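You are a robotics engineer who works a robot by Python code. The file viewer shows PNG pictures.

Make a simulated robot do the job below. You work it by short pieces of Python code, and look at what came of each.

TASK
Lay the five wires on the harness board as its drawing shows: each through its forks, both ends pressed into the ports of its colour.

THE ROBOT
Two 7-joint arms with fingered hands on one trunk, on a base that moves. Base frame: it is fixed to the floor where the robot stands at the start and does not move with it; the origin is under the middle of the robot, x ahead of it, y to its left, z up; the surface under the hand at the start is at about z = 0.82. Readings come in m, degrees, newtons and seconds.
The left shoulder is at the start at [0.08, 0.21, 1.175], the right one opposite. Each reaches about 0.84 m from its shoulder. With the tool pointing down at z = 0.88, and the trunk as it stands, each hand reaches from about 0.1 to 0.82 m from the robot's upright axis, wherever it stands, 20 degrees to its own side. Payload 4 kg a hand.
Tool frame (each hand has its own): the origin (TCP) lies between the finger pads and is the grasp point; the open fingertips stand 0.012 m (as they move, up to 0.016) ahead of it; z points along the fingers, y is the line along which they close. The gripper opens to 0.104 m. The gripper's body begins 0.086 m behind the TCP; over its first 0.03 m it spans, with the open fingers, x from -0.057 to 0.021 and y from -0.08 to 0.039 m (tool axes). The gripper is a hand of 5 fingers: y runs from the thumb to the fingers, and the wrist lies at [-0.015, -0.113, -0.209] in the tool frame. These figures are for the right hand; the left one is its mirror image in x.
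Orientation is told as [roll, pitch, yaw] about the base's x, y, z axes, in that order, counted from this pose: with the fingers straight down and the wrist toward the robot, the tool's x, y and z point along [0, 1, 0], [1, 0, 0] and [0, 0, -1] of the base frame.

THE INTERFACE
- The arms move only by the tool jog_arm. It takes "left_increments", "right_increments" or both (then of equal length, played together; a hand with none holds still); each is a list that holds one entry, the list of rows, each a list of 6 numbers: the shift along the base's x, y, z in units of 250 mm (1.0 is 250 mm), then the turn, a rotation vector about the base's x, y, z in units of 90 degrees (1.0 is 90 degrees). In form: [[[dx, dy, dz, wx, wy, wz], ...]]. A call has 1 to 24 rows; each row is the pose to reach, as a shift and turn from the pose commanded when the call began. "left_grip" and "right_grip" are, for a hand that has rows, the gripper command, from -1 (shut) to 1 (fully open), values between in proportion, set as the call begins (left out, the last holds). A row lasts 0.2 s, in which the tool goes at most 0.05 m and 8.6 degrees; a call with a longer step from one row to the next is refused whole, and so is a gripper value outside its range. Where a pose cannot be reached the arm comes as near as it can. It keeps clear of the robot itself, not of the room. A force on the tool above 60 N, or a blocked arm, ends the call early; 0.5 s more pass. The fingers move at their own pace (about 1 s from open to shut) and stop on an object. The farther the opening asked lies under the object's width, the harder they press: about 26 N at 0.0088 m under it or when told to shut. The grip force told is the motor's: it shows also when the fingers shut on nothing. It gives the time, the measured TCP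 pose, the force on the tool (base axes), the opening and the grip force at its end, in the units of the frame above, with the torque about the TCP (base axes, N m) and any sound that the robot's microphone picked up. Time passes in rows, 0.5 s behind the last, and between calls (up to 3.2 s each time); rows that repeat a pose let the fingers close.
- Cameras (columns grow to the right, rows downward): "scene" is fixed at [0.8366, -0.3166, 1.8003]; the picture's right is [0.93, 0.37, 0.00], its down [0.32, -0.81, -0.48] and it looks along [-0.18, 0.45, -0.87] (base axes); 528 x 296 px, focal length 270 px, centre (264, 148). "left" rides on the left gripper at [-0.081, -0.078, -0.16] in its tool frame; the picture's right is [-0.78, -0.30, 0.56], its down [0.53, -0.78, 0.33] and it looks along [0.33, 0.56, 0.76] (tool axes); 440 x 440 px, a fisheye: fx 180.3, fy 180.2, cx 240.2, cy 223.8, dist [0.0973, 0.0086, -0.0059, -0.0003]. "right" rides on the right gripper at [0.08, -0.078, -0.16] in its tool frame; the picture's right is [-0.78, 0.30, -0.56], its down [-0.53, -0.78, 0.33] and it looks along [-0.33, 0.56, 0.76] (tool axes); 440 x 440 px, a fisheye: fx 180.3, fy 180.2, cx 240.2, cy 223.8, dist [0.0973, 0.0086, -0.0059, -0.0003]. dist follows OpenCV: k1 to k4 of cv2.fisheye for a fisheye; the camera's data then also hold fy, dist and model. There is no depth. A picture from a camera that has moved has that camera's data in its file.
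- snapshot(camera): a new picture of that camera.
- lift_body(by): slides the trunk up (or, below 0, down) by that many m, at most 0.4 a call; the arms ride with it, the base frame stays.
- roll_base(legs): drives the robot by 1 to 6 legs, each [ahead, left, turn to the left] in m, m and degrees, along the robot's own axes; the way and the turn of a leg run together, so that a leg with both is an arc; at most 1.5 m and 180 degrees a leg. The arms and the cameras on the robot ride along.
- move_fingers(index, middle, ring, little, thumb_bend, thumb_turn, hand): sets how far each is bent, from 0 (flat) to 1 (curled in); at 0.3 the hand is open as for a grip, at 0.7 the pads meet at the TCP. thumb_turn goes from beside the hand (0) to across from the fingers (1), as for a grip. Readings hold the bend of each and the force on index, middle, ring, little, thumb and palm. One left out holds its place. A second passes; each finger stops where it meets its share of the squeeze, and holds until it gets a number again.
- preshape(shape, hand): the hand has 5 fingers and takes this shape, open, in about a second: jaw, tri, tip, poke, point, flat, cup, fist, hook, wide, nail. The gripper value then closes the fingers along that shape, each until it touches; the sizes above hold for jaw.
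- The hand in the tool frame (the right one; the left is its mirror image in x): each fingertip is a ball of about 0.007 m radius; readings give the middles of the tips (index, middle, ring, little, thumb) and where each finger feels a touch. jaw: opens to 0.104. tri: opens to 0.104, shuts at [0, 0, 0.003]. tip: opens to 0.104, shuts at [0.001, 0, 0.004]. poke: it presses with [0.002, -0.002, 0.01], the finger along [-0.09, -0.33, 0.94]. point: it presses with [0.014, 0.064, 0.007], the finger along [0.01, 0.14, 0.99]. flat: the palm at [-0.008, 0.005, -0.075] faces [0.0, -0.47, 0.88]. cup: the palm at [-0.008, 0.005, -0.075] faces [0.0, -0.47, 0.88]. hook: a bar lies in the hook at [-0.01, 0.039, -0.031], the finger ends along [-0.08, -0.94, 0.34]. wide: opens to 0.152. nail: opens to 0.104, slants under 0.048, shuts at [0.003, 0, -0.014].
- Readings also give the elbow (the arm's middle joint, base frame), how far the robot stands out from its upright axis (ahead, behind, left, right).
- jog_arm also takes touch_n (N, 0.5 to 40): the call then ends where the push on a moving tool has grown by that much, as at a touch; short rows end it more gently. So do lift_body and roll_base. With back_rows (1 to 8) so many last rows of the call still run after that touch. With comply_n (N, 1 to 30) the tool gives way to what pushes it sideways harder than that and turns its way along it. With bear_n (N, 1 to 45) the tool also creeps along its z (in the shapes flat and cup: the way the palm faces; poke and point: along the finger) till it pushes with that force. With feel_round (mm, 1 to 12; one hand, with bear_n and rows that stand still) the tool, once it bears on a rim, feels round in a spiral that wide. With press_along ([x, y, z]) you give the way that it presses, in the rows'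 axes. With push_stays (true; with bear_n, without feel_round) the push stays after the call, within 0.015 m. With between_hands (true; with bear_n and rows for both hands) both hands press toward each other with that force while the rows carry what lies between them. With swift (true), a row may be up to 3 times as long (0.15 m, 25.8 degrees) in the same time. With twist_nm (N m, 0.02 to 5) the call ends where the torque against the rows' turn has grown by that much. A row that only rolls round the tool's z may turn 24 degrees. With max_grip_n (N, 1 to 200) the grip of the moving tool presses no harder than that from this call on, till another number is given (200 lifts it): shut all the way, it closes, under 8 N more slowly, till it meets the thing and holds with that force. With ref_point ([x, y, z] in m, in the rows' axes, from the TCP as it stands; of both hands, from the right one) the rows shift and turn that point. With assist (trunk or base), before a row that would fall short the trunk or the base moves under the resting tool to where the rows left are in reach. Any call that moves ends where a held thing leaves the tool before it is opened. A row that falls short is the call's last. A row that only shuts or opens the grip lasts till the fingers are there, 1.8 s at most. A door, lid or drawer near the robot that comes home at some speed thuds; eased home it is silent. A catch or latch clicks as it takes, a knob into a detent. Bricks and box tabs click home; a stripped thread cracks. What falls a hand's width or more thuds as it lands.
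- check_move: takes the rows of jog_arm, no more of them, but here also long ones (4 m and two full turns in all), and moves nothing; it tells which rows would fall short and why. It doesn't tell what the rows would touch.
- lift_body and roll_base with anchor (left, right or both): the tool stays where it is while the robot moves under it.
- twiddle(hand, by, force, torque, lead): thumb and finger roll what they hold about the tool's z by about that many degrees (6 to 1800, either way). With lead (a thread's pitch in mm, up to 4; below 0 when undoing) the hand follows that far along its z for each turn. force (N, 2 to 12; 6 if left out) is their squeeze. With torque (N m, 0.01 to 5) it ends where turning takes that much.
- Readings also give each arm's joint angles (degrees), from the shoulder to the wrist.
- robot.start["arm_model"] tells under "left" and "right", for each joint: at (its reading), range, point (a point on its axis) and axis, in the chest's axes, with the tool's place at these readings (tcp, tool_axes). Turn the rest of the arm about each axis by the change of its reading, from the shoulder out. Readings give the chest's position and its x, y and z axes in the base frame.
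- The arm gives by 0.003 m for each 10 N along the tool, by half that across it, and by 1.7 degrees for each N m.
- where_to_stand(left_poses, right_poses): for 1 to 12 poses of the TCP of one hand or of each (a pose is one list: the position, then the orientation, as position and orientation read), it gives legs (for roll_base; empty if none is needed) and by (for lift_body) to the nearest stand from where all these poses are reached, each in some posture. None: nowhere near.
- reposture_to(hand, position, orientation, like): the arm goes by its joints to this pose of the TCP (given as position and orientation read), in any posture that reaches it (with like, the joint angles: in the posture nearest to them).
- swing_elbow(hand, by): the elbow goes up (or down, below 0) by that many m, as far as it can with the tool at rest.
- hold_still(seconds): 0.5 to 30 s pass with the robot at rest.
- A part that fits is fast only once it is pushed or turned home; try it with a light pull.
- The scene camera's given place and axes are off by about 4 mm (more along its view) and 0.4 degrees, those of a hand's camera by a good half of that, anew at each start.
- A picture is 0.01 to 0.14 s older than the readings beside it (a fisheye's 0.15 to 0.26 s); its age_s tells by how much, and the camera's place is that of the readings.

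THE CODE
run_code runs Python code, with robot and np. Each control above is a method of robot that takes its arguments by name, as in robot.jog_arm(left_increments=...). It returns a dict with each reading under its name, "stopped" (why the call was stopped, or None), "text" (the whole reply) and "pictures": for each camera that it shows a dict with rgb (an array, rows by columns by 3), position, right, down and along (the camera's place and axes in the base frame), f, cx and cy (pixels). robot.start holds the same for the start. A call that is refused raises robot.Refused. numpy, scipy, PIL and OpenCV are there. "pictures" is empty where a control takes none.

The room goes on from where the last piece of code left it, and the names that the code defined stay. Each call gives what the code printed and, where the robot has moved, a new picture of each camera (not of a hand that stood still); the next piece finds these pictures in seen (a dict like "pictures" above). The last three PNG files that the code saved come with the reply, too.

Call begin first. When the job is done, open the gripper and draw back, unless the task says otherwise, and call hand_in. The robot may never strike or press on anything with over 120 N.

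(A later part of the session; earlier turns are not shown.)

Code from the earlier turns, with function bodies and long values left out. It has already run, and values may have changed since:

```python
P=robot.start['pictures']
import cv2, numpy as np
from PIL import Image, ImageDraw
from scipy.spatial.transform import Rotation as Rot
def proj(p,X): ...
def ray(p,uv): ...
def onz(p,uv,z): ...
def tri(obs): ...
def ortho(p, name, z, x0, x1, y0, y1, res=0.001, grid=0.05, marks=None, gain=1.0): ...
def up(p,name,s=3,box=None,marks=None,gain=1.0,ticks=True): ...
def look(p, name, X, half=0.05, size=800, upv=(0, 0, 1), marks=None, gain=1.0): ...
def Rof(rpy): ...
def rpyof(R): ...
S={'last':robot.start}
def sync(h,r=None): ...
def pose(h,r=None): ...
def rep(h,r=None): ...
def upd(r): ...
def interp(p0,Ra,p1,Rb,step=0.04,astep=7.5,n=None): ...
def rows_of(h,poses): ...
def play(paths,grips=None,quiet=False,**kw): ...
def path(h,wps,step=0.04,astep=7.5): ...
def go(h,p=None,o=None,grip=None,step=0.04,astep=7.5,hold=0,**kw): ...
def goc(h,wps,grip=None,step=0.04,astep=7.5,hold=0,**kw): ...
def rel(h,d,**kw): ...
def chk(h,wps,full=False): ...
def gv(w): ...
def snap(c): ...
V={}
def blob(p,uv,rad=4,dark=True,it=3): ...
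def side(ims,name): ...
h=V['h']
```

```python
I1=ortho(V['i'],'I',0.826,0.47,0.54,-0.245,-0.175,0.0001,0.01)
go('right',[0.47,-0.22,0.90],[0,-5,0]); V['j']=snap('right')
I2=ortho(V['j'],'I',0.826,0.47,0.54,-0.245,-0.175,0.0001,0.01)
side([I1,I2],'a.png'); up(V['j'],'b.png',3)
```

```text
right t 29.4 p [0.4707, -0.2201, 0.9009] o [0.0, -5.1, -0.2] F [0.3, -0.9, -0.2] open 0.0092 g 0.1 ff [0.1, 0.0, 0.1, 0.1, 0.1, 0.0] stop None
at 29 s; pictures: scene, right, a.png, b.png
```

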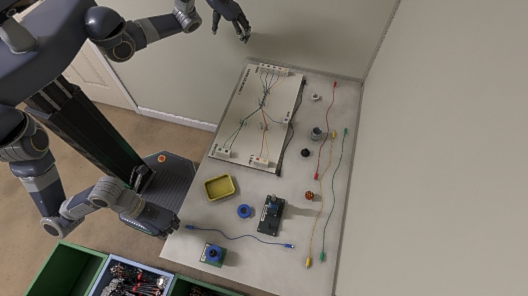

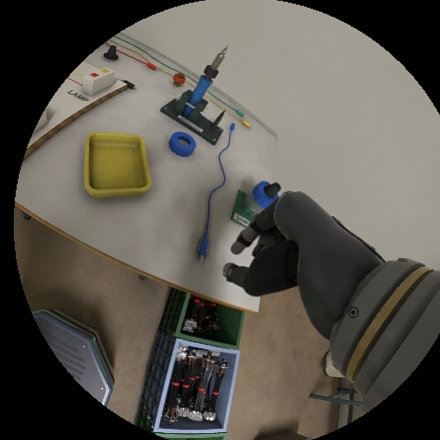

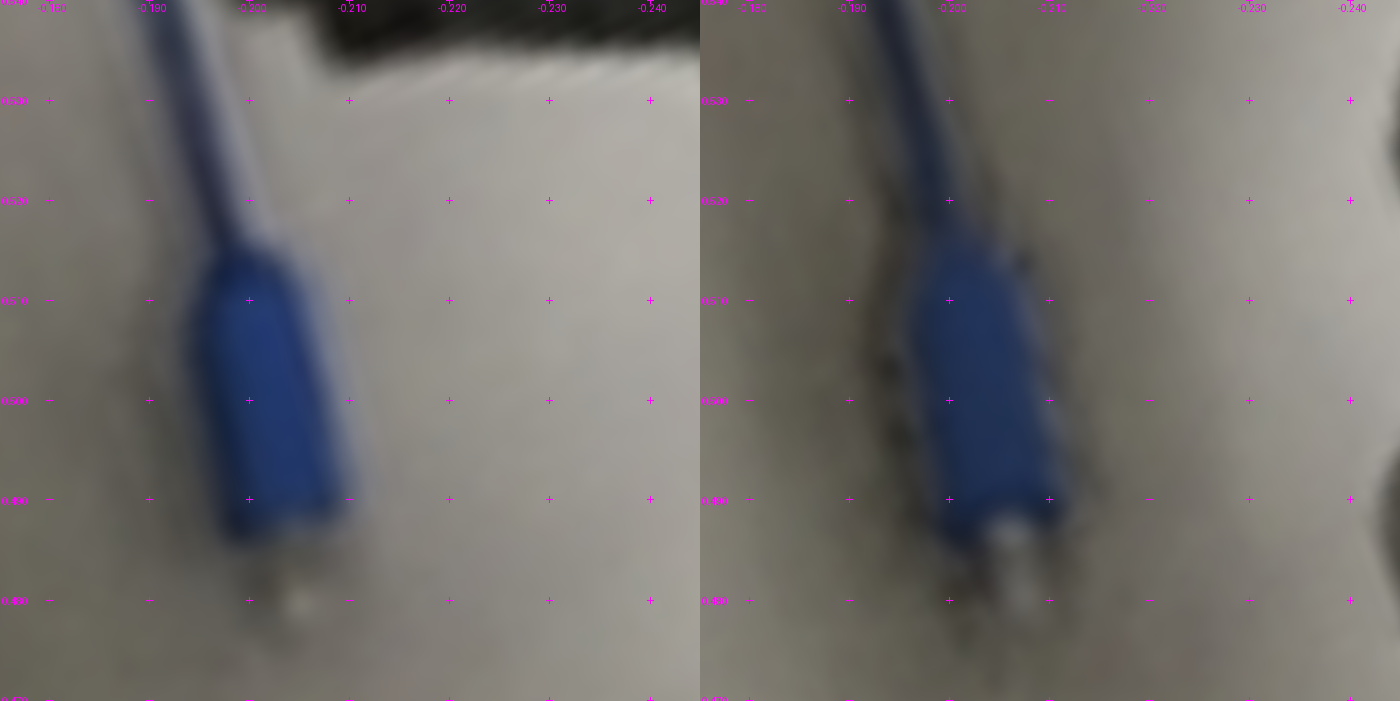

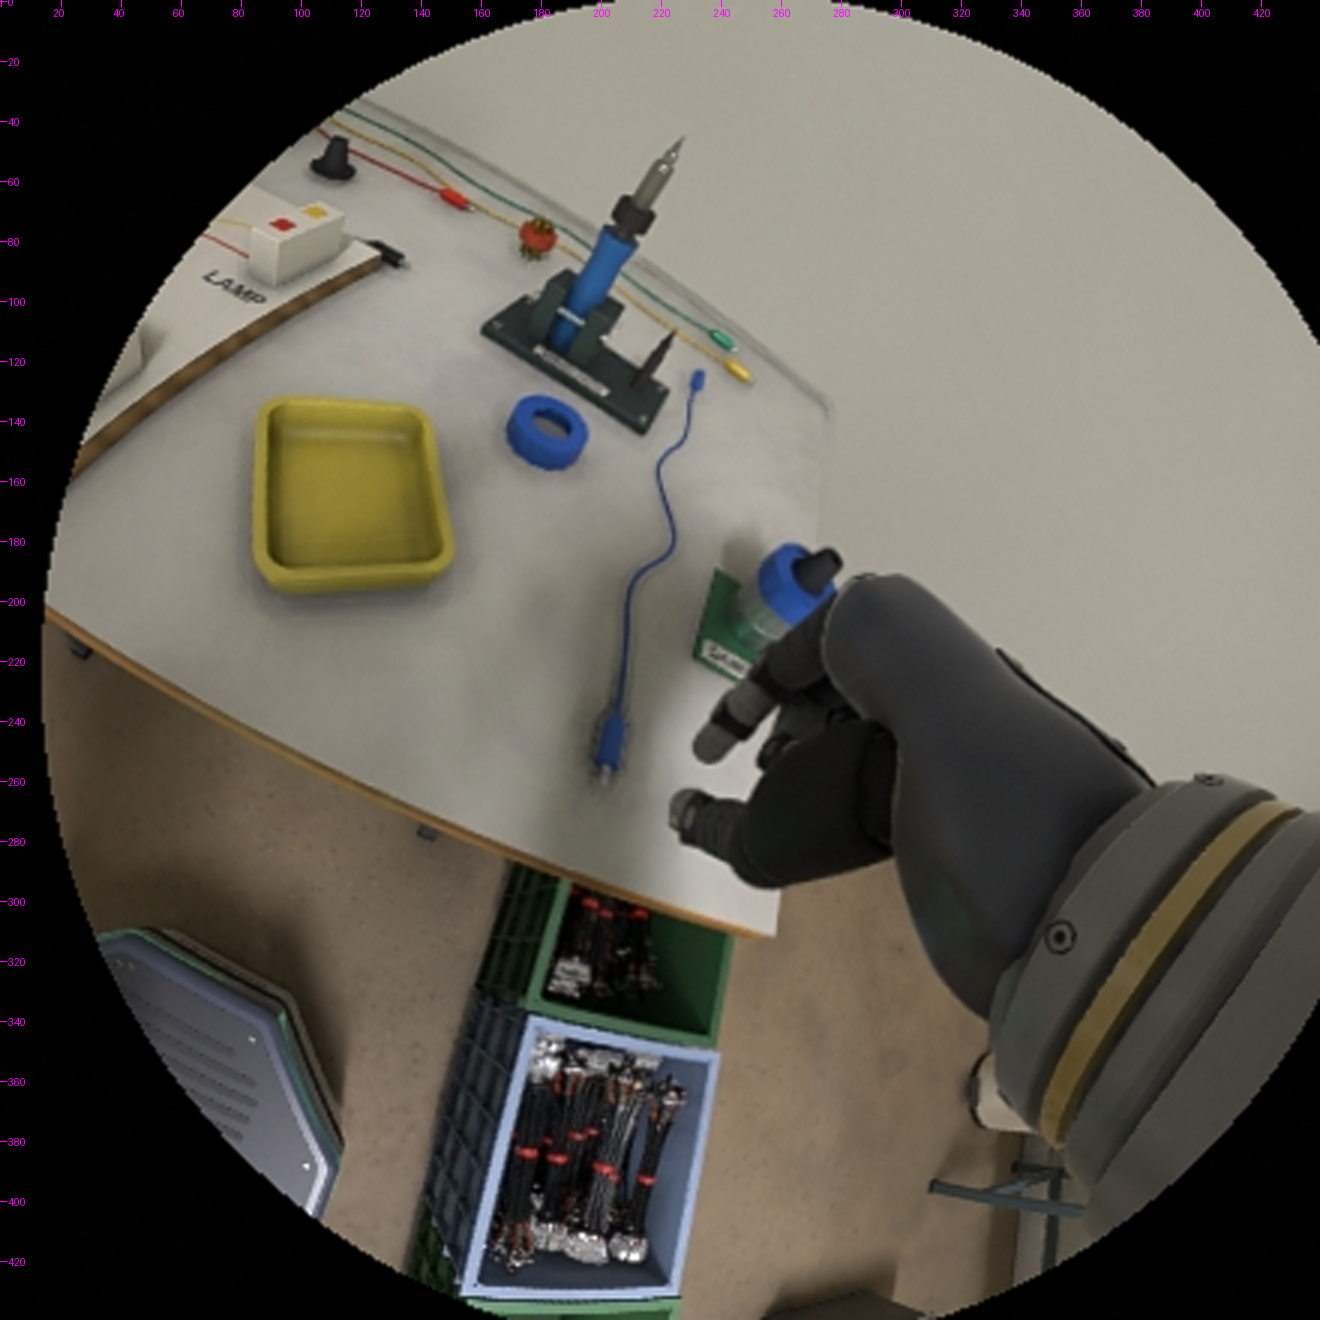

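```python
def ok(h,wps):
    P_=path(h,wps,0.06,12)
    if len(P_)>24: P_=path(h,wps,0.2,30)
    r=robot.check_move(**{h+'_increments':[rows_of(h,P_)]})
    good='every row is in reach' in r['text']
    if not good: print(h,r['text'].split('\n')[0][:400])
    return good
def sgo(h,p=None,o=None,**kw):
    if not ok(h,[(p,o)]): raise RuntimeError('not in reach')
    return go(h,p,o,**kw)
def info():
    r=S['last']
    for k in ('left_elbow','right_elbow','left_joint angles','right_joint angles','stands out','robot x, y, heading','chest position','trunk travel left (down, up)'): print('  ',k,r[k])
sgo('right',[0.47,-0.15,1.03],[0,-5,0]); sgo('right',[0.47,0.0,1.03],[0,0,0])
sgo('left',[0.43,0.38,1.05],[0,0,0]); info()
upd(robot.lift_body(by=0.06)); sync('left'); sync('right'); info()
r=upd(robot.roll_base(legs=[[0.11,0.02,0],[0,0,5]])); print(r['stopped']); sync('left'); sync('right'); info(); rep('left'); rep('right')
```

```text
right t 30.7 p [0.47, -0.1503, 1.0301] o [0.0, -5.1, -0.3] F [0.3, 0.9, -0.1] open 0.0092 g 0.1 ff [0.1, 0.0, 0.1, 0.0, 0.0, 0.0] stop None
right t 32.1 p [0.4706, -0.0012, 1.0304] o [-0.1, -0.2, -0.2] F [0.2, 0.2, -0.5] open 0.0092 g 0.1 ff [0.0, 0.0, 0.1, 0.0, 0.0, 0.0] stop None
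left t 34.1 p [0.4292, 0.3799, 1.0506] o [0.0, 0.0, 0.1] F [0.6, -1.7, 0.4] open 0.1039 g 0.0 ff [0.1, 0.1, 0.0, 0.0, 0.0, 0.0] stop None
   left_elbow [0.1073, 0.4854, 1.0631]
   right_elbow [0.3638, -0.2958, 1.1372]
   left_joint angles [81.1, 69.5, -53.0, 110.8, 68.7, -94.9, 14.4]
   right_joint angles [13.6, 83.0, -71.0, 103.5, 48.5, -104.9, 76.3]
   stands out [0.512, 0.27, 0.555, 0.363]
   robot x, y, heading [-0.0021, 0.0007, -0.2]
   chest position [0.0028, 0.0008, 1.1797]
   trunk travel left (down, up) [-0.554, 0.286]
   left_elbow [0.1069, 0.4868, 1.1225]
   right_elbow [0.3648, -0.2971, 1.1946]
   left_joint angles [81.4, 69.7, -53.5, 110.9, 68.9, -94.4, 14.6]
   right_joint angles [13.6, 82.8, -71.0, 103.5, 48.2, -104.9, 76.3]
   stands out [0.512, 0.27, 0.556, 0.363]
   robot x, y, heading [-0.0021, 0.0007, -0.2]
   chest position [0.0033, 0.0006, 1.2398]
   trunk travel left (down, up) [-0.614, 0.226]
None
   left_elbow [0.175, 0.5164, 1.1233]
   right_elbow [0.4989, -0.2442, 1.1968]
   left_joint angles [81.4, 69.7, -53.5, 110.9, 68.9, -94.5, 14.6]
   right_joint angles [13.5, 82.9, -70.9, 103.4, 48.3, -104.9, 76.2]
   stands out [0.513, 0.27, 0.556, 0.362]
   robot x, y, heading [0.1082, 0.0202, 5.0]
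   chest position [0.1125, 0.0216, 1.2381]
   trunk travel left (down, up) [-0.614, 0.226]
left t 37.7 p [0.5069, 0.4355, 1.1097] o [0.0, -0.1, 5.0] F [-0.1, -0.3, -0.7] open 0.1039 g 0.0 ff [0.0, 0.0, 0.0, 0.0, 0.0, 0.1] stop None
right t 37.7 p [0.5791, 0.0604, 1.0914] o [-0.1, -0.2, 4.8] F [-1.3, -0.2, -0.6] open 0.0092 g 0.0 ff [0.1, 0.0, 0.0, 0.0, 0.0, 0.0] stop None
at 38 s; pictures: scene, right, left
```

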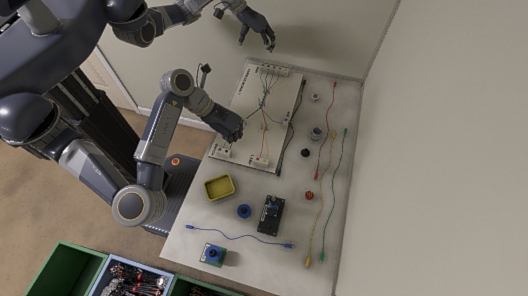

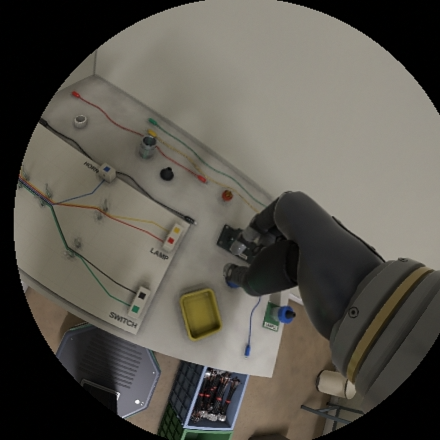

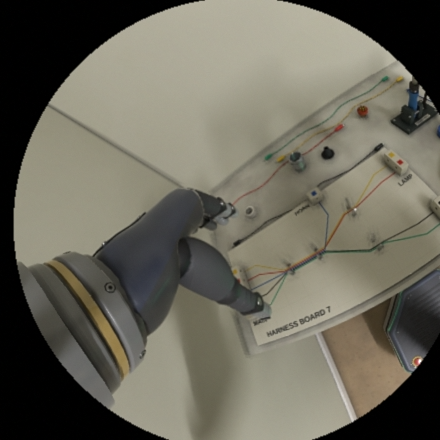

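```python
upd(robot.preshape(shape='tip',hand='left'))
go('left',grip=gv(0.012),hold=4)
CV=[]
def cal(h,p,o):
    if not ok(h,[(p,o)]): return
    go(h,p,o,hold=2,quiet=True); robot.hold_still(seconds=0.5)
    q=dict(snap(h)); r=S['last']; q['hand']=h; q['tcp']=pose(h); CV.append(q)
    print(len(CV)-1,h,r[h+'_position'],r[h+'_orientation'],r['stands out'],r['stopped'])
r=robot.snapshot(camera='left'); print(r.keys())
cal('left',[0.52,0.50,0.93],[0,0,5])
cal('left',[0.60,0.50,0.93],[0,-25,15])
cal('left',[0.58,0.53,0.92],[20,-10,25])
cal('left',[0.62,0.42,0.94],[0,-30,-20])
up(CV[0],'a.png',3); up(CV[2],'b.png',3); up(CV[3],'c.png',3)
```

```text
left t 41.3 p [0.5048, 0.4341, 1.1106] o [0.0, -0.1, 5.0] F [-0.6, -0.6, -0.1] open 0.0112 g 0.1 ff [0.0, 0.0, 0.1, 0.0, 0.0, 0.0] stop None
dict_keys(['stopped', 'text', 'taken', 'pictures'])
0 left [0.5186, 0.5022, 0.9303] [0.0, -0.1, 4.9] [0.512, 0.27, 0.507, 0.363] None
1 left [0.5994, 0.4995, 0.9302] [0.2, -25.0, 15.0] [0.557, 0.27, 0.494, 0.363] None
2 left [0.5801, 0.5294, 0.9204] [20.0, -9.8, 25.2] [0.552, 0.27, 0.508, 0.363] None
3 left [0.619, 0.4195, 0.9412] [-0.3, -30.0, -20.1] [0.573, 0.27, 0.514, 0.363] None
at 50 s; pictures: scene, left, a.png, b.png, c.png
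```

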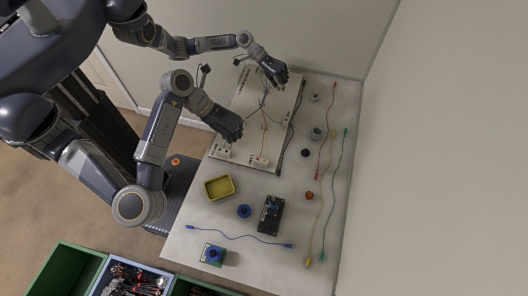

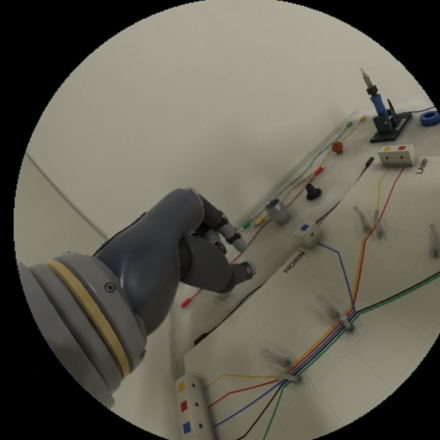

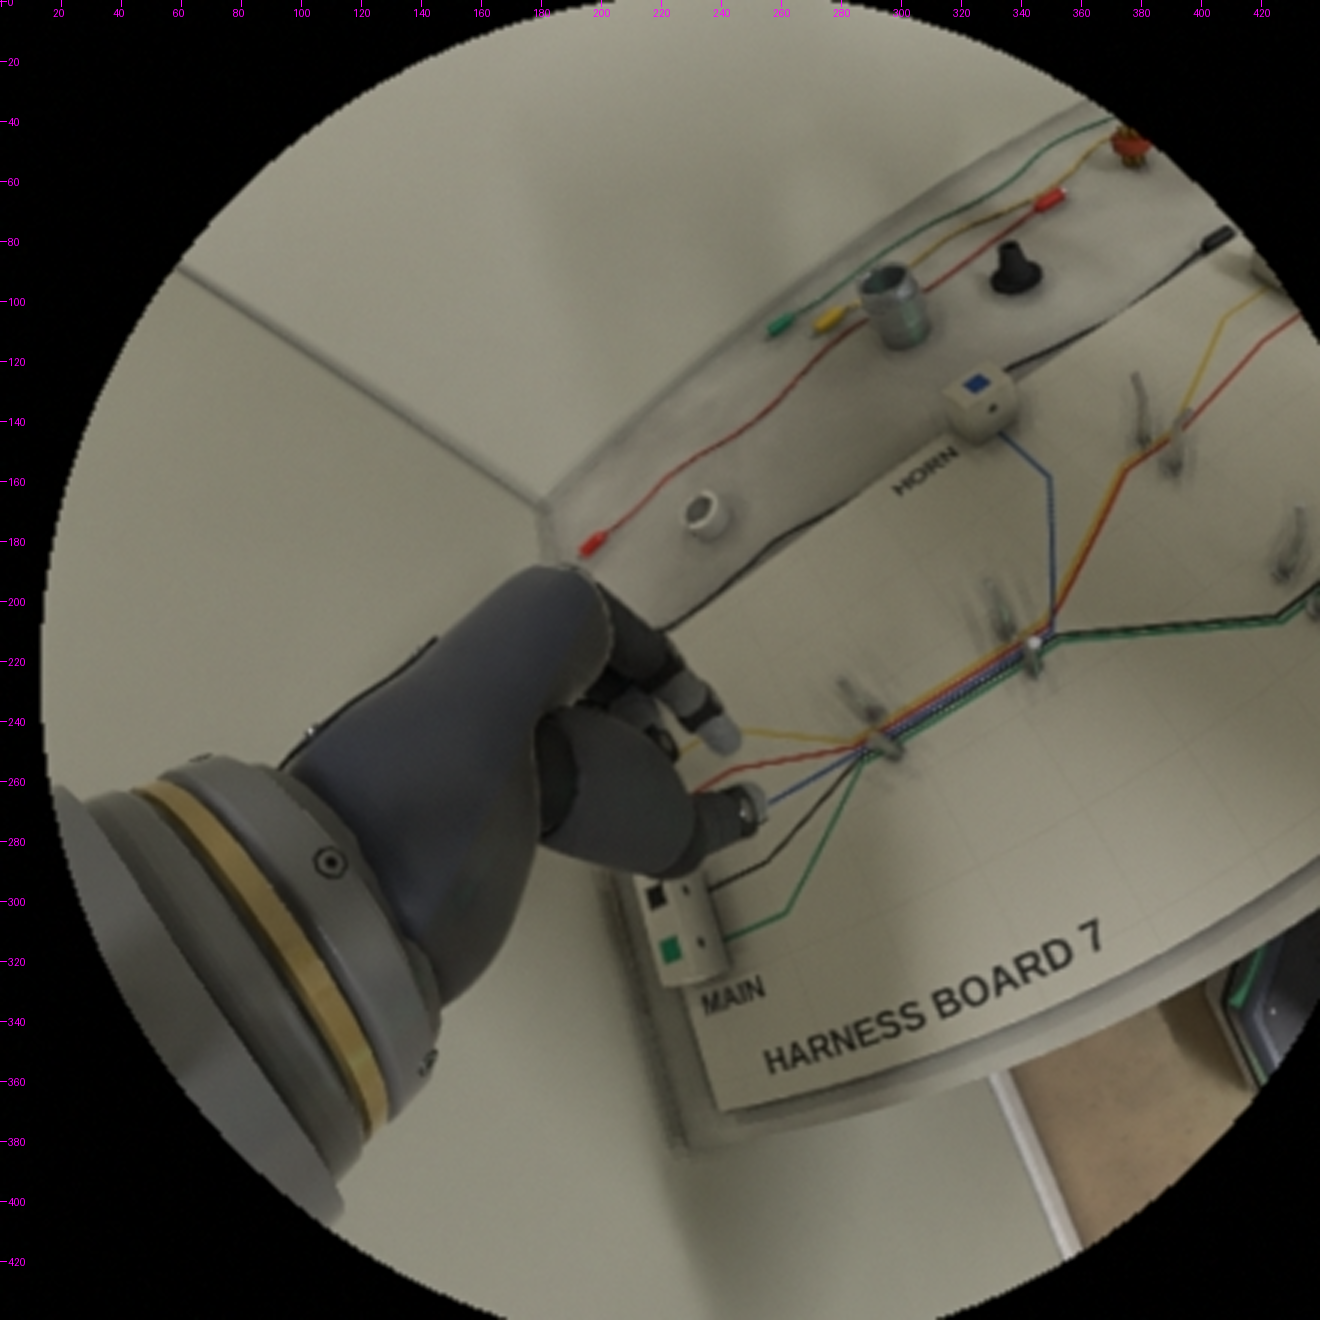

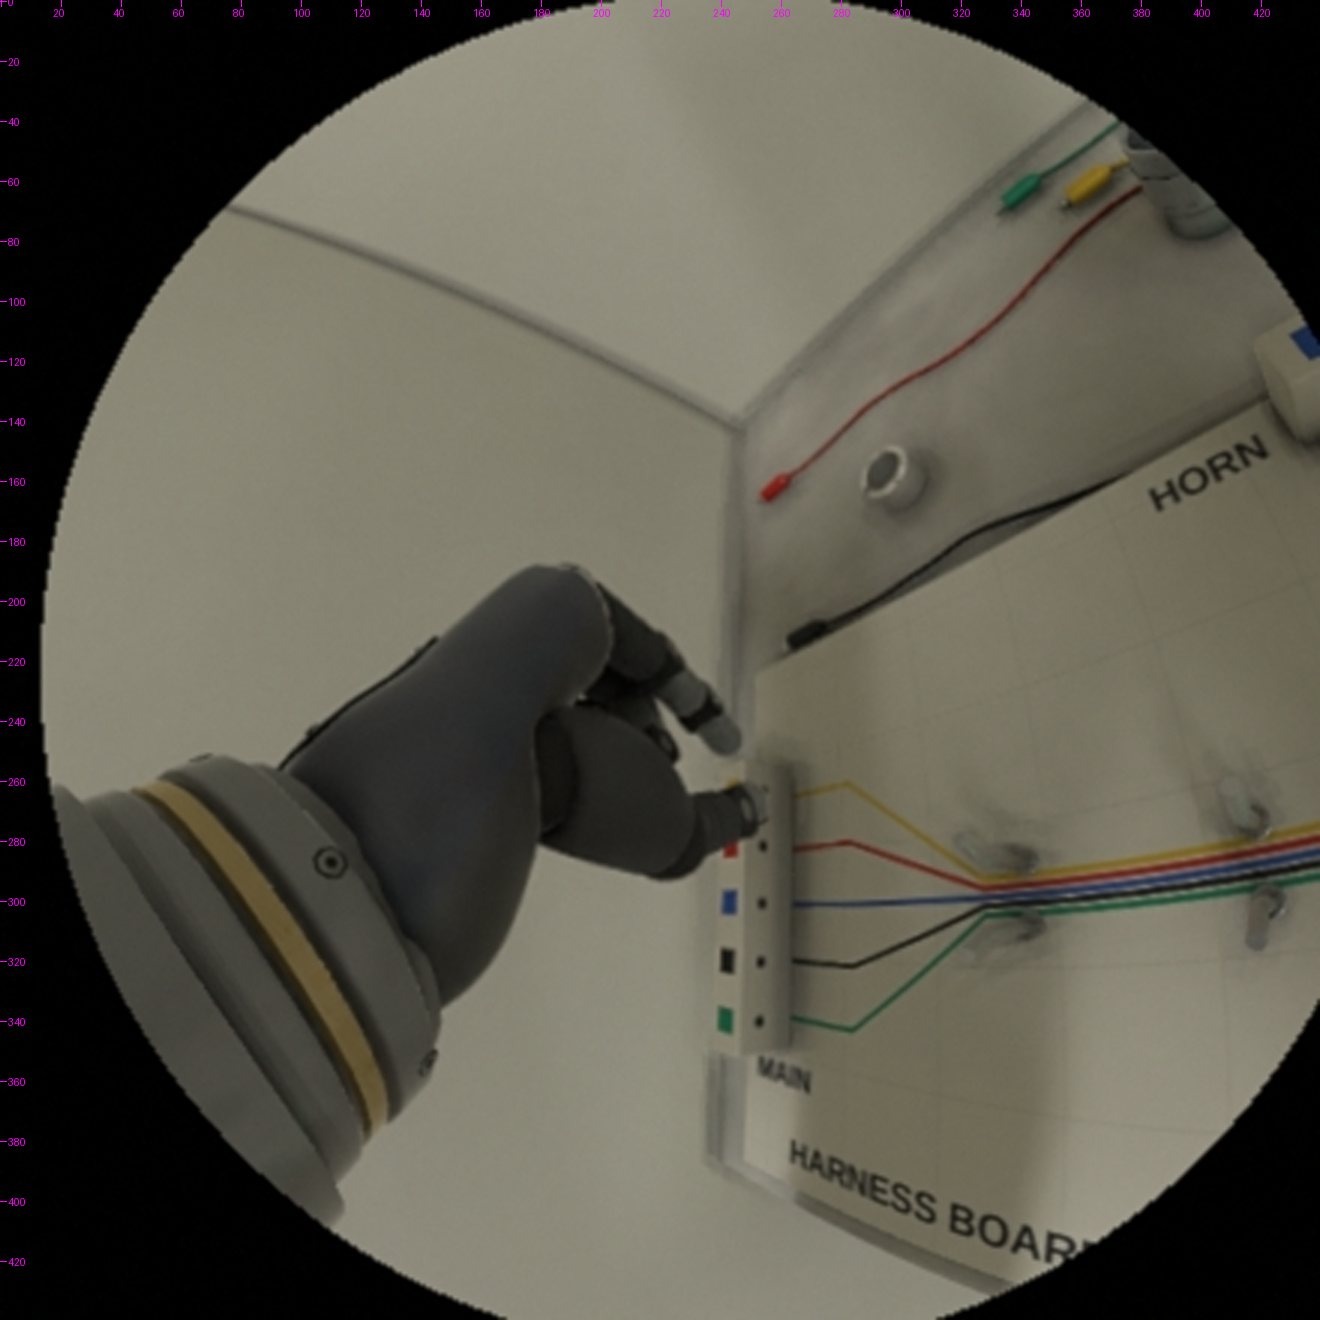

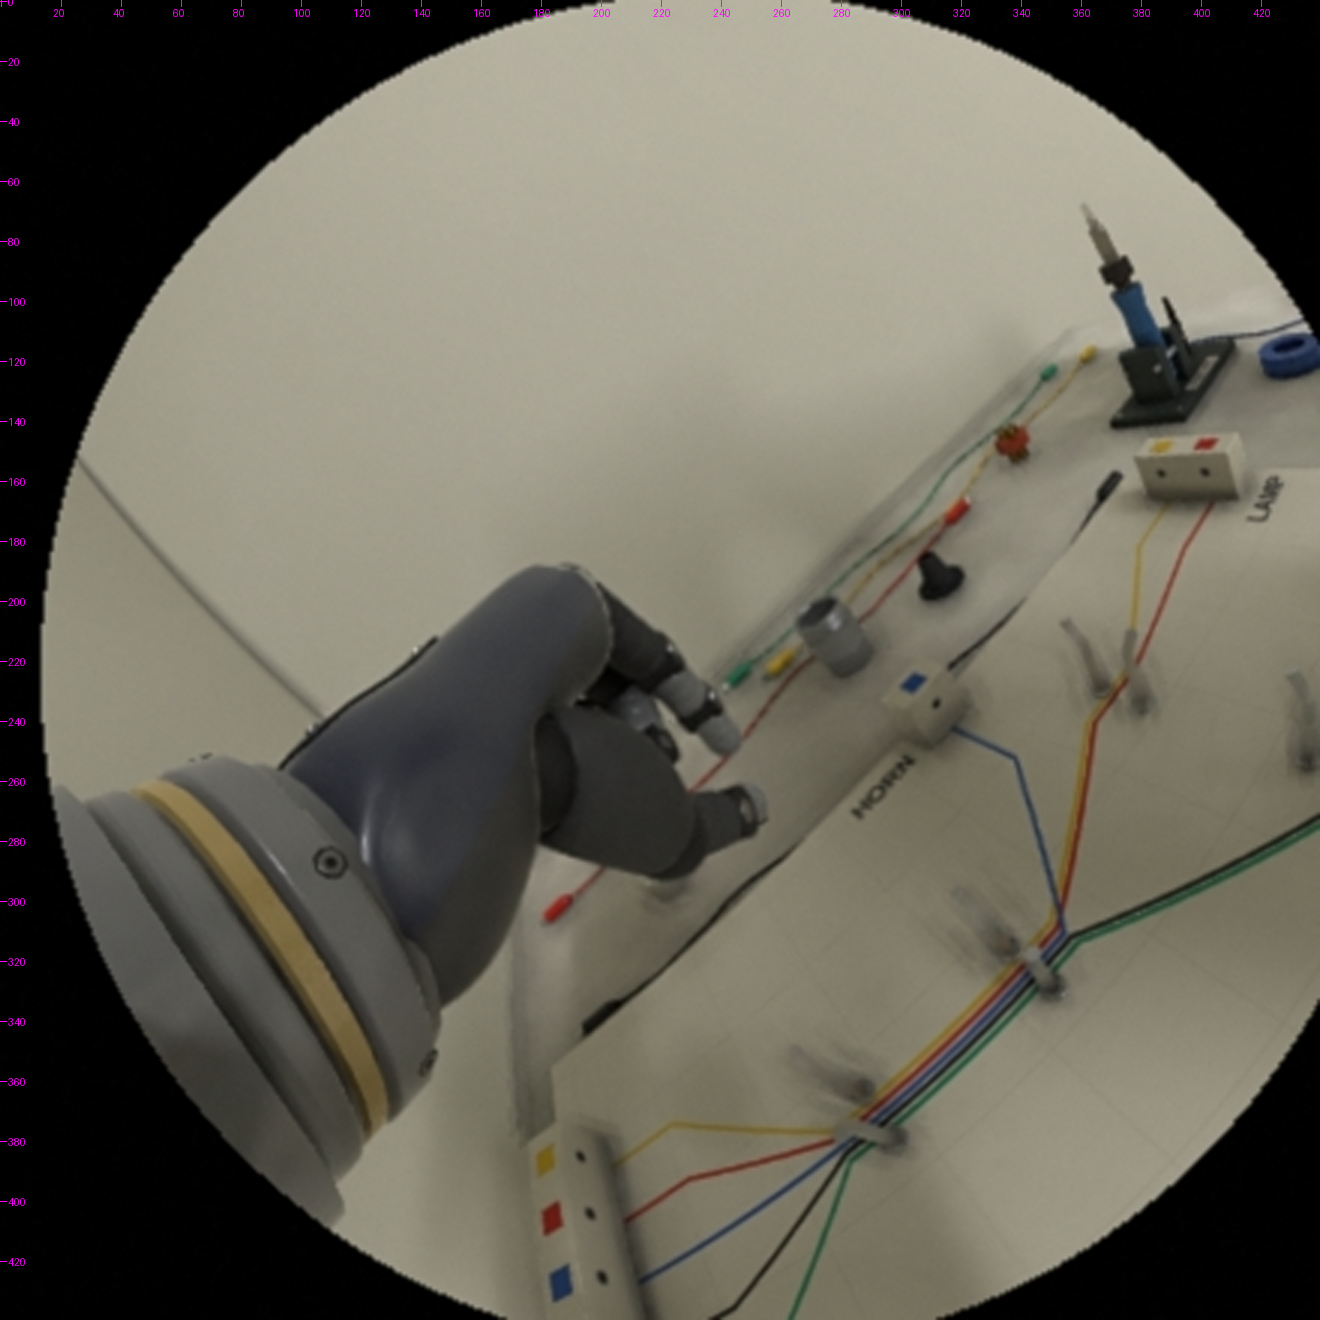

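```python
cal('left',[0.66,0.36,0.96],[0,-30,-50])
cal('left',[0.58,0.33,0.95],[0,-10,-30])
cal('left',[0.56,0.40,0.95],[10,0,-60])
cal('left',[0.63,0.45,0.95],[0,-20,10])
cal('left',[0.68,0.55,0.93],[15,0,5])
cal('left',[0.55,0.46,0.94],[20,0,30])
sgo('left',[0.52,0.50,1.08],[0,0,5])
cal('right',[0.56,0.20,0.95],[0,0,5])
cal('right',[0.62,0.20,0.95],[-20,-10,-10])
cal('right',[0.68,0.24,0.95],[0,-30,0])
cal('right',[0.74,0.14,0.94],[0,0,5])
cal('right',[0.62,0.30,0.95],[0,-30,45])
cal('right',[0.56,0.28,0.95],[0,-10,70])
cal('right',[0.58,0.22,0.95],[-20,0,20])
ims=[up(q,'I',1,ticks=False) for q in CV]
def sheet(ims,name,nc):
    w=max(i.width for i in ims); h=max(i.height for i in ims); nr=-(-len(ims)//nc)
    J=Image.new('RGB',(w*nc,h*nr))
    for k,i in enumerate(ims): J.paste(i,((k%nc)*w,(k//nc)*h))
    J.save(name)
sheet(ims[4:],'a.png',4)
```

```text
4 left [0.6587, 0.3583, 0.9604] [-0.1, -29.8, -50.2] [0.621, 0.27, 0.525, 0.363] None
5 left [0.5777, 0.3287, 0.9494] [0.0, -9.9, -30.0] [0.538, 0.27, 0.525, 0.363] None
6 left [0.5602, 0.3981, 0.9505] [10.2, 0.0, -60.2] [0.532, 0.27, 0.541, 0.363] None
7 left [0.6293, 0.45, 0.9499] [0.0, -19.9, 10.1] [0.586, 0.27, 0.473, 0.362] None
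8 left [0.6789, 0.5491, 0.9303] [15.1, 0.0, 5.0] [0.654, 0.27, 0.523, 0.363] None
9 left [0.5492, 0.4607, 0.9406] [20.1, 0.1, 29.7] [0.529, 0.27, 0.519, 0.362] None
left t 65.0 p [0.5174, 0.4989, 1.0809] o [-0.1, -0.1, 4.7] F [-0.3, 0.4, -0.6] open 0.0112 g 0.1 ff [0.0, 0.0, 0.0, 0.0, 0.0, 0.0] stop None
10 right [0.558, 0.1988, 0.949] [-0.1, -0.3, 4.7] [0.505, 0.27, 0.546, 0.284] None
11 right [0.6201, 0.2013, 0.9486] [-20.0, -10.0, -9.9] [0.562, 0.27, 0.546, 0.297] None
12 right [0.6798, 0.2393, 0.9485] [-0.1, -30.0, -0.1] [0.612, 0.27, 0.547, 0.292] None
13 right [0.7384, 0.139, 0.9396] [0.3, 0.0, 4.8] [0.68, 0.27, 0.546, 0.276] None
14 right [0.6185, 0.2999, 0.9478] [0.0, -30.2, 45.2] [0.568, 0.27, 0.546, 0.278] None
15 right [0.5606, 0.2793, 0.9485] [0.1, -10.3, 69.9] [0.531, 0.27, 0.546, 0.281] None
16 right [0.5801, 0.2189, 0.9478] [-20.2, 0.1, 20.2] [0.528, 0.27, 0.546, 0.295] None
at 81 s; pictures: scene, right, left, a.png
```

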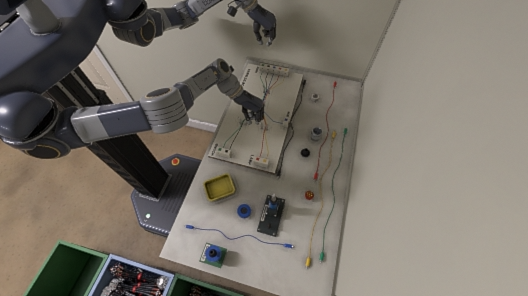

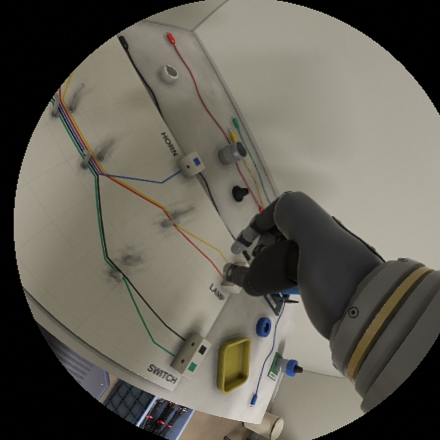

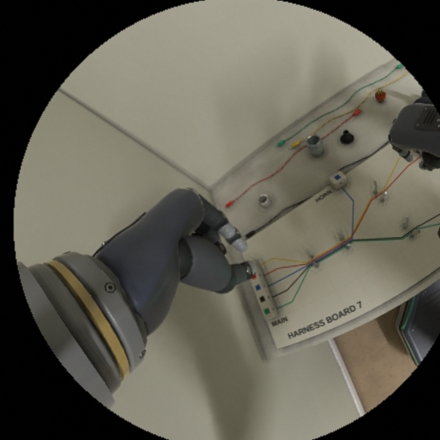

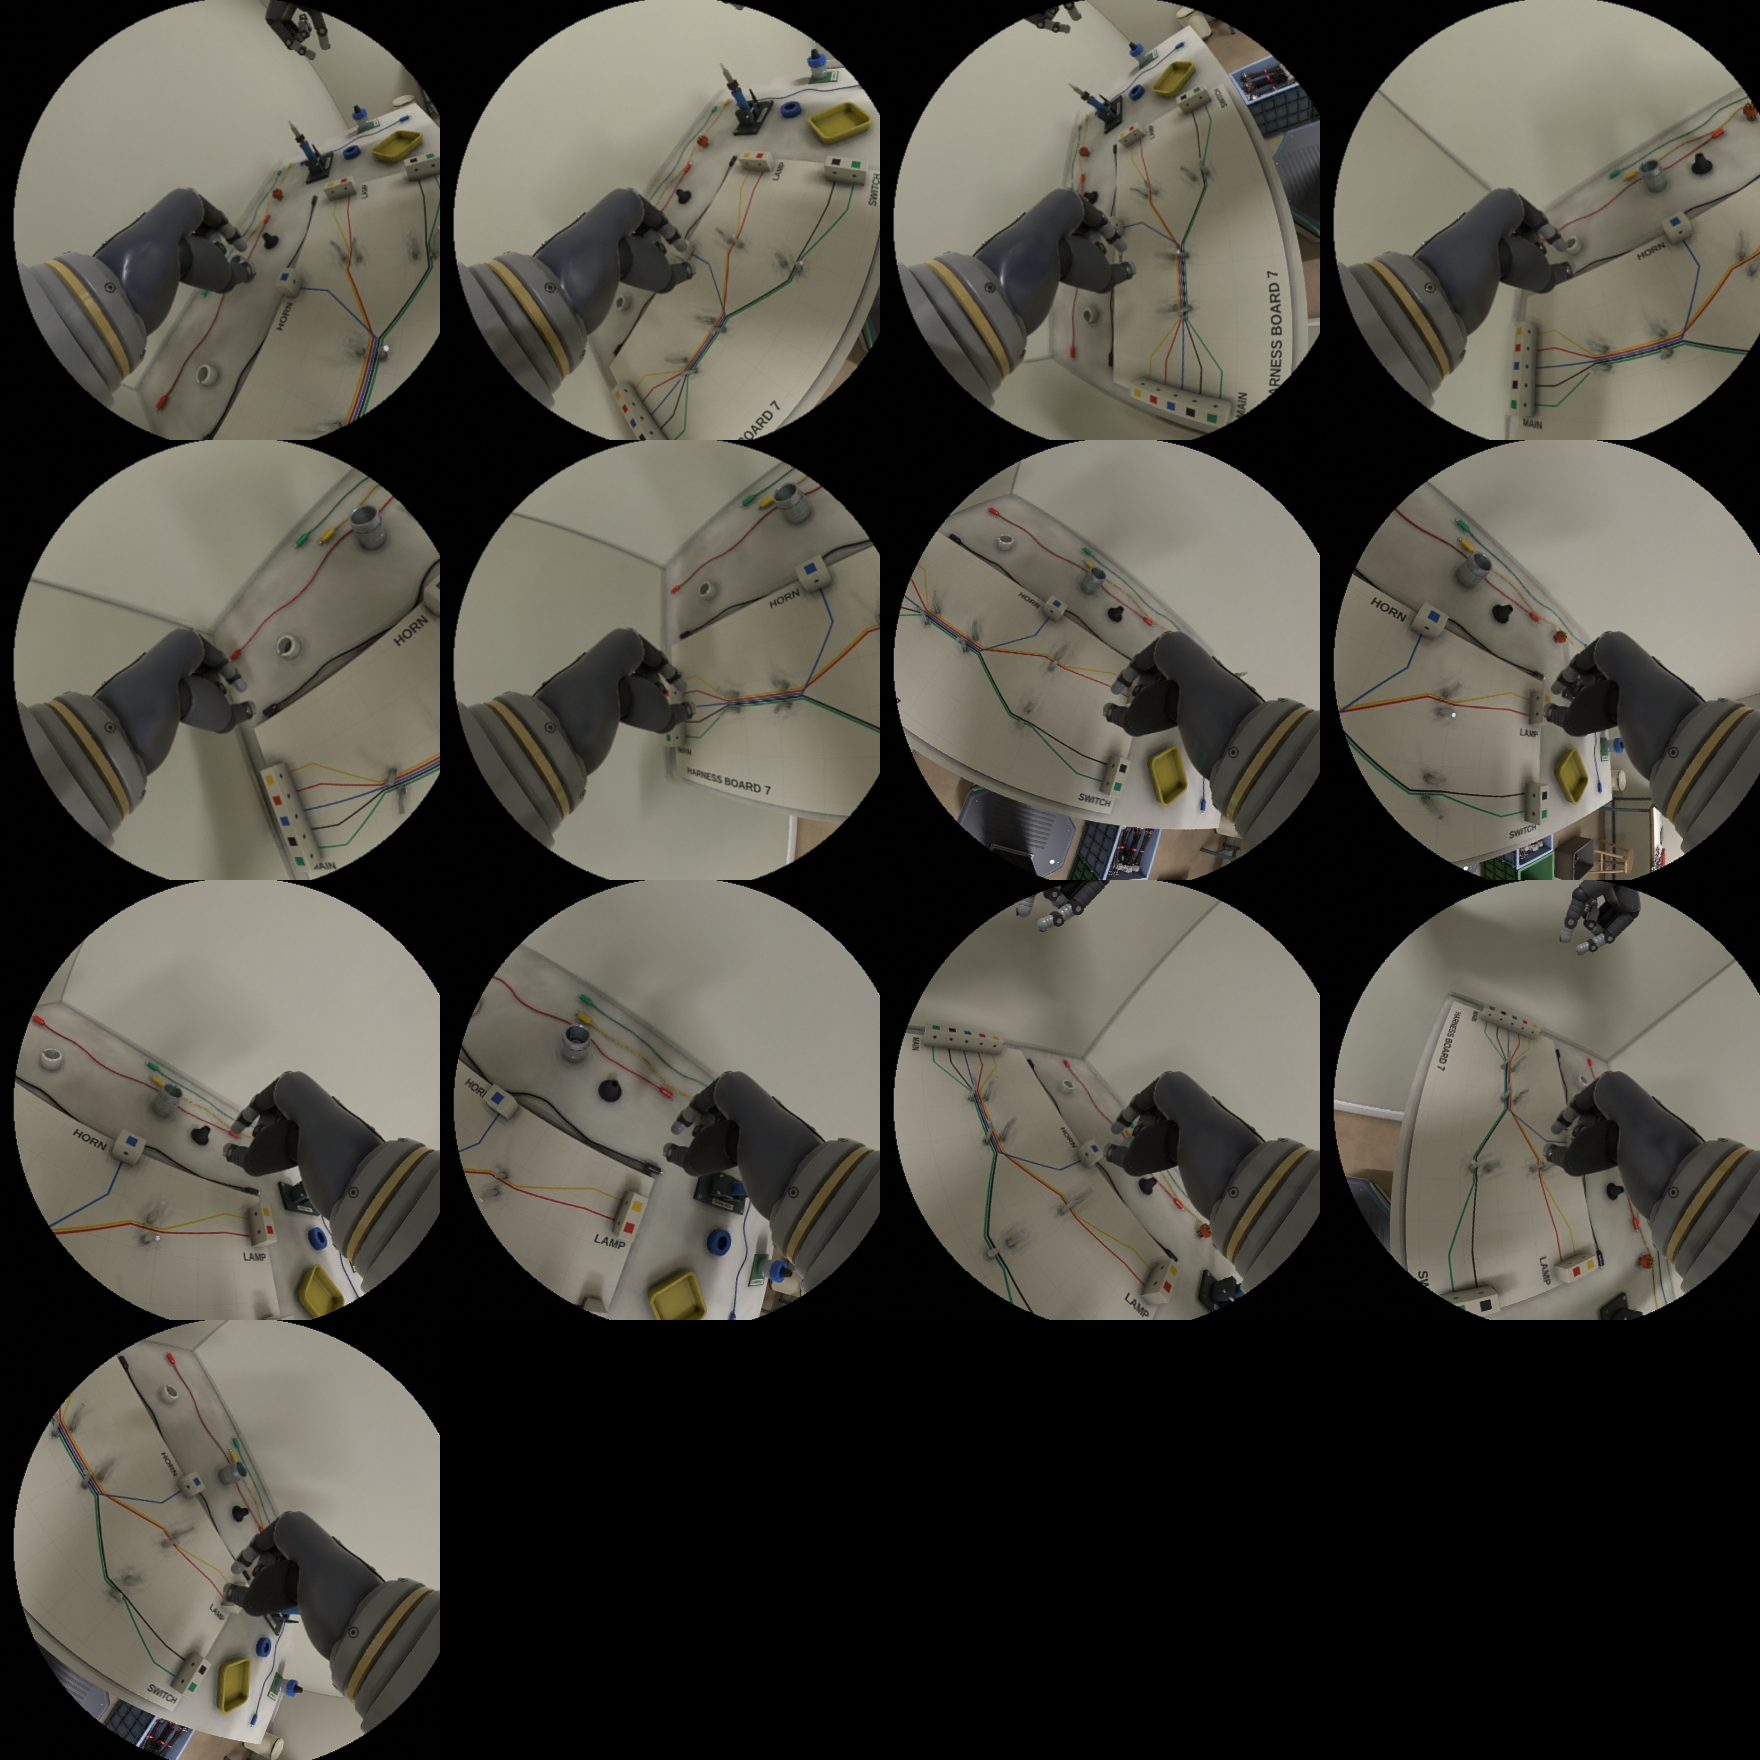

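```python
from scipy.optimize import least_squares
e=V['e']
init={}
def T2(*obs): 
    X,res=tri(list(obs)); return X
init['Mg']=T2((CV[2],(252.5,339.5)),(e,(75,179.3)),(CV[0],(233,313.3)))
init['Mk']=T2((CV[2],(253,320)),(e,(91.3,180)))
init['Mb']=T2((CV[2],(253.7,300.7)),(e,(106,180.7)),(CV[3],(200.3,425.3)))
init['Mr']=T2((CV[2],(253.7,281.5)),(e,(119.3,181.5)),(CV[3],(196.3,404)))
init['My']=T2((e,(131.5,182.3)),(CV[3],(193.3,385)))
init['H']=T2((V['a'],(146,137.5)),(V['b'],(115.3,237.5)))
init['Sk']=np.array([0.5044,0.1145,0.8568]); init['Sg']=onz(V['b'],(270,423.5),0.8565)
init['Ly']=T2((CV[3],(386.7,157.3)),(e,(298.7,366.7))); init['Lr']=T2((CV[3],(401.3,156.7)),(e,(295.7,379)))
nrm={'M':np.array([0.087,-1,0]),'S':np.array([-0.087,1,0]),'L':np.array([-0.087,1,0]),'H':np.array([-1,-0.087,0])}
for k,v in init.items(): print(k,v)
sq=T2((CV[2],(241.3,339.3)),(e,(75.7,169.7)),(CV[0],(223,315.7))); print('sq',sq, sq-init['Mg'])
```

```text
Mg [0.4725 0.5887 0.85  ]
Mk [0.4999 0.5934 0.8485]
Mb [0.529  0.596  0.8485]
Mr [0.5585 0.6001 0.8475]
My [0.5943 0.6127 0.8387]
H [0.6648 0.3311 0.8566]
Sk [0.5044 0.1145 0.8568]
Sg [0.4767 0.1112 0.8565]
Ly [0.6644 0.1252 0.8542]
Lr [0.6354 0.1232 0.855 ]
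sq [0.4717 0.5979 0.8634] [-0.0008  0.0092  0.0134]
at 81 s; pictures: none, as the robot has not moved
```

```python
views=list(CV)
for k in 'abcdefghij':
    q=dict(V[k]); q['hand']='right'; views.append(q)
for hnd in ('left','right'):
    q=dict(P[hnd]); q['hand']=hnd; views.append(q)
CAL={'left':np.zeros(6),'right':np.zeros(6)}
def fix(q,c=None,extra=None):
    c=CAL[q['hand']] if c is None else c
    if extra is not None: c=c+extra
    M=np.array([q['right'],q['down'],q['along']],float).T
    U,_,Vt=np.linalg.svd(M); M=U@Vt
    o=np.asarray(q['position'])+M@c[:3]; M2=M@Rot.from_rotvec(c[3:]).as_matrix()
    z=dict(q); z.update(position=o,right=M2[:,0],down=M2[:,1],along=M2[:,2]); return z
th=np.radians(5); U_=np.array([np.cos(th),np.sin(th),0]); V_=np.array([-np.sin(th),np.cos(th),0]); Z_=np.array([0,0,1.])
pts={}
for i,c in enumerate('gkbry'): pts['M'+c]=np.array([0.529,0.592,0.854])+(i-2)*0.029*U_
for k in ('H','Sk','Sg','Ly','Lr'): pts[k]=init[k].copy(); pts[k][2]=0.855
for k in list(pts):
    pts['q'+k]=pts[k]-nrm[k[0]]*0.010+Z_*0.013
def detect(q,k,X,srch):
    o=np.asarray(q['position']); d=o-X; L=np.linalg.norm(d); d/=L
    n=Z_ if k[0]=='q' else nrm[k[0]]/np.linalg.norm(nrm[k[0]])
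    cs=d@n
    if cs<0.33 or L>0.5: return None
    uv=proj(q,X)
    if not(8<uv[0]<432 and 8<uv[1]<432) or np.hypot(uv[0]-240,uv[1]-224)>219: return None
    # rectified patch on the face
    a=np.cross(Z_,n) if k[0]!='q' else U_; b=np.cross(n,a)
    res=0.0003; N=int(0.014/res); g=np.arange(-N,N+1)*res
    A,B=np.meshgrid(g,g); W=X+A[...,None]*a+B[...,None]*b
    m=proj(q,W).astype(np.float32); im=cv2.remap(q['rgb'],m[...,0],m[...,1],cv2.INTER_CUBIC).astype(np.float32)
    if k[0]=='q': s=im.min(2); rad=0.0085; inner=0.004
    else: s=im.mean(2); rad=0.0055; inner=0.002
    sm=cv2.GaussianBlur(s,(0,0),inner/res*0.7)-cv2.GaussianBlur(s,(0,0),inner/res*1.6)
    sm[np.hypot(A,B)>srch]=1e9; j=np.unravel_index(sm.argmin(),sm.shape); c=np.array([A[j],B[j]])
    for _ in range(5):
        r=np.hypot(A-c[0],B-c[1]); ring=(r>rad*0.88)&(r<rad*1.05)
        co=np.linalg.lstsq(np.c_[np.ones(ring.sum()),A[ring],B[ring]],s[ring],rcond=None)[0]
        dd=(co[0]+co[1]*A+co[2]*B-s); rs=dd[ring].std(); mx=dd[r<rad].max()
        w=np.clip(dd-0.3*mx,0,0.5*mx)*(r<rad)
        if w.sum()<=0: return None
        c=np.array([(w*A).sum(),(w*B).sum()])/w.sum()
    if mx<18 or rs>0.22*mx or co[0]<55: return None
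    return proj(q,X+c[0]*a+c[1]*b)
def run_ba(srch):
    global pts,obs,EX
    obs=[]
    for i,q in enumerate(views):
        z=fix(q)
        for k,X in pts.items():
            uv=detect(z,k,X,srch)
            if uv is not None: obs.append((i,k,uv))
    keys=list(pts); n=len(views)
    def un(x): return {'left':x[:6],'right':x[6:12]},dict(zip(keys,x[12:12+3*len(keys)].reshape(-1,3))),x[12+3*len(keys):].reshape(n,6)
    def f(x):
        c,p,ex=un(x); zs=[fix(q,c[q['hand']],ex[i]) for i,q in enumerate(views)]
        r=[(proj(zs[i],p[k])-uv)/0.2 for i,k,uv in obs]
        return np.r_[np.concatenate(r),x[:12]/np.tile([.003]*3+[.006]*3,2),(ex/np.array([.0003]*3+[.001]*3)).ravel()]
    x0=np.r_[CAL['left'],CAL['right'],np.concatenate([pts[k] for k in keys]),np.zeros(6*n)]
    s=least_squares(f,x0,loss='soft_l1',x_scale=1e-3,max_nfev=15)
    c,p,EX=un(s.x); CAL.update(c); pts=p
    r=f(s.x)[:2*len(obs)].reshape(-1,2)*0.2
    print(len(obs),'median px',np.median(np.hypot(*r.T)),'>0.7:',(np.hypot(*r.T)>0.7).sum(),'ex',EX.std(0))
    print(CAL)
run_ba(0.006); run_ba(0.003)
for k in pts: print(k,pts[k],sum(o[1]==k for o in obs))
```

```text
231 median px 0.08131401648129684 >0.7: 2 ex [0.0004 0.0004 0.0003 0.001  0.0006 0.0005]
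{'left': array([0.0005, 0.0015, 0.0027, 0.0015, 0.0058, 0.0012]), 'right': array([ 0.0013, -0.0001,  0.003 , -0.0023,  0.0021,  0.0061])}
232 median px 0.08065628030036105 >0.7: 3 ex [0.0003 0.0004 0.0003 0.001  0.0007 0.0004]
{'left': array([0.0005, 0.0018, 0.0027, 0.0018, 0.0062, 0.0007]), 'right': array([ 0.0014, -0.0002,  0.003 , -0.0024,  0.002 ,  0.006 ])}
Mg [0.4732 0.582  0.8544] 10
Mk [0.5011 0.5844 0.8543] 9
Mb [0.5291 0.587  0.8543] 10
Mr [0.5571 0.5895 0.8542] 11
My [0.5851 0.592  0.8542] 9
H [0.6677 0.3282 0.8553] 17
Sk [0.5068 0.1131 0.8551] 11
Sg [0.4789 0.1105 0.8551] 9
Ly [0.6623 0.1272 0.8551] 8
Lr [0.6344 0.1246 0.8551] 10
qMg [0.4724 0.5923 0.8664] 10
qMk [0.5002 0.5949 0.8664] 9
qMb [0.5282 0.5975 0.8663] 10
qMr [0.5562 0.5998 0.8664] 10
qMy [0.5843 0.6025 0.8662] 9
qH [0.6781 0.3291 0.8673] 18
qSk [0.5077 0.1029 0.8673] 15
qSg [0.4798 0.1004 0.8674] 14
qLy [0.6633 0.1169 0.8672] 16
qLr [0.6352 0.1144 0.8673] 17
at 81 s; pictures: none, as the robot has not moved
```

```python
YAW=5.2; th=np.radians(YAW); U_=np.array([np.cos(th),np.sin(th),0]); V_=np.array([-np.sin(th),np.cos(th),0])
RB=np.array([U_,V_,Z_]).T
def W(u,v=None,z=None):
    return RB@np.array(u if v is None else [u,v,z],float)
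def Bc(X): return RB.T@np.asarray(X,float)
def toB(q):
    z=dict(q)
    for k in ('position','right','down','along'): z[k]=RB.T@np.asarray(q[k])
    return z
def bs(h):
    q=dict(snap(h)); q['hand']=h
    if h!='scene': q=fix(q); p,R=pose(h); q['tcp']=(Bc(p),RB.T@R)
    return toB(q)
BV=[toB(fix(q,extra=EX[i])) for i,q in enumerate(views)]
HOLE={k:Bc(v) for k,v in pts.items() if k[0]!='q'}
for k,v in HOLE.items(): print(k,v)
ims=[ortho(BV[i],'I',0.835,0.44,0.76,0.02,0.60,0.0007,0.02,gain=1.4) for i in (6,9,10,14)]
sheet(ims,'a.png',2)
ims=[look(BV[i],None,[0.58,0.39,0.86],0.07,600,gain=1.5)['I'] for i in (14,15,21,22,5,16)]
sheet(ims,'b.png',3)
```

```text
Mg [0.524  0.5367 0.8544]
Mk [0.552  0.5366 0.8543]
Mb [0.5801 0.5366 0.8543]
Mr [0.6082 0.5366 0.8542]
My [0.6363 0.5366 0.8542]
H [0.6947 0.2664 0.8553]
Sk [0.5149 0.0667 0.8551]
Sg [0.4869 0.0666 0.8551]
Ly [0.6711 0.0667 0.8551]
Lr [0.643  0.0666 0.8551]
at 81 s; pictures: a.png, b.png
```

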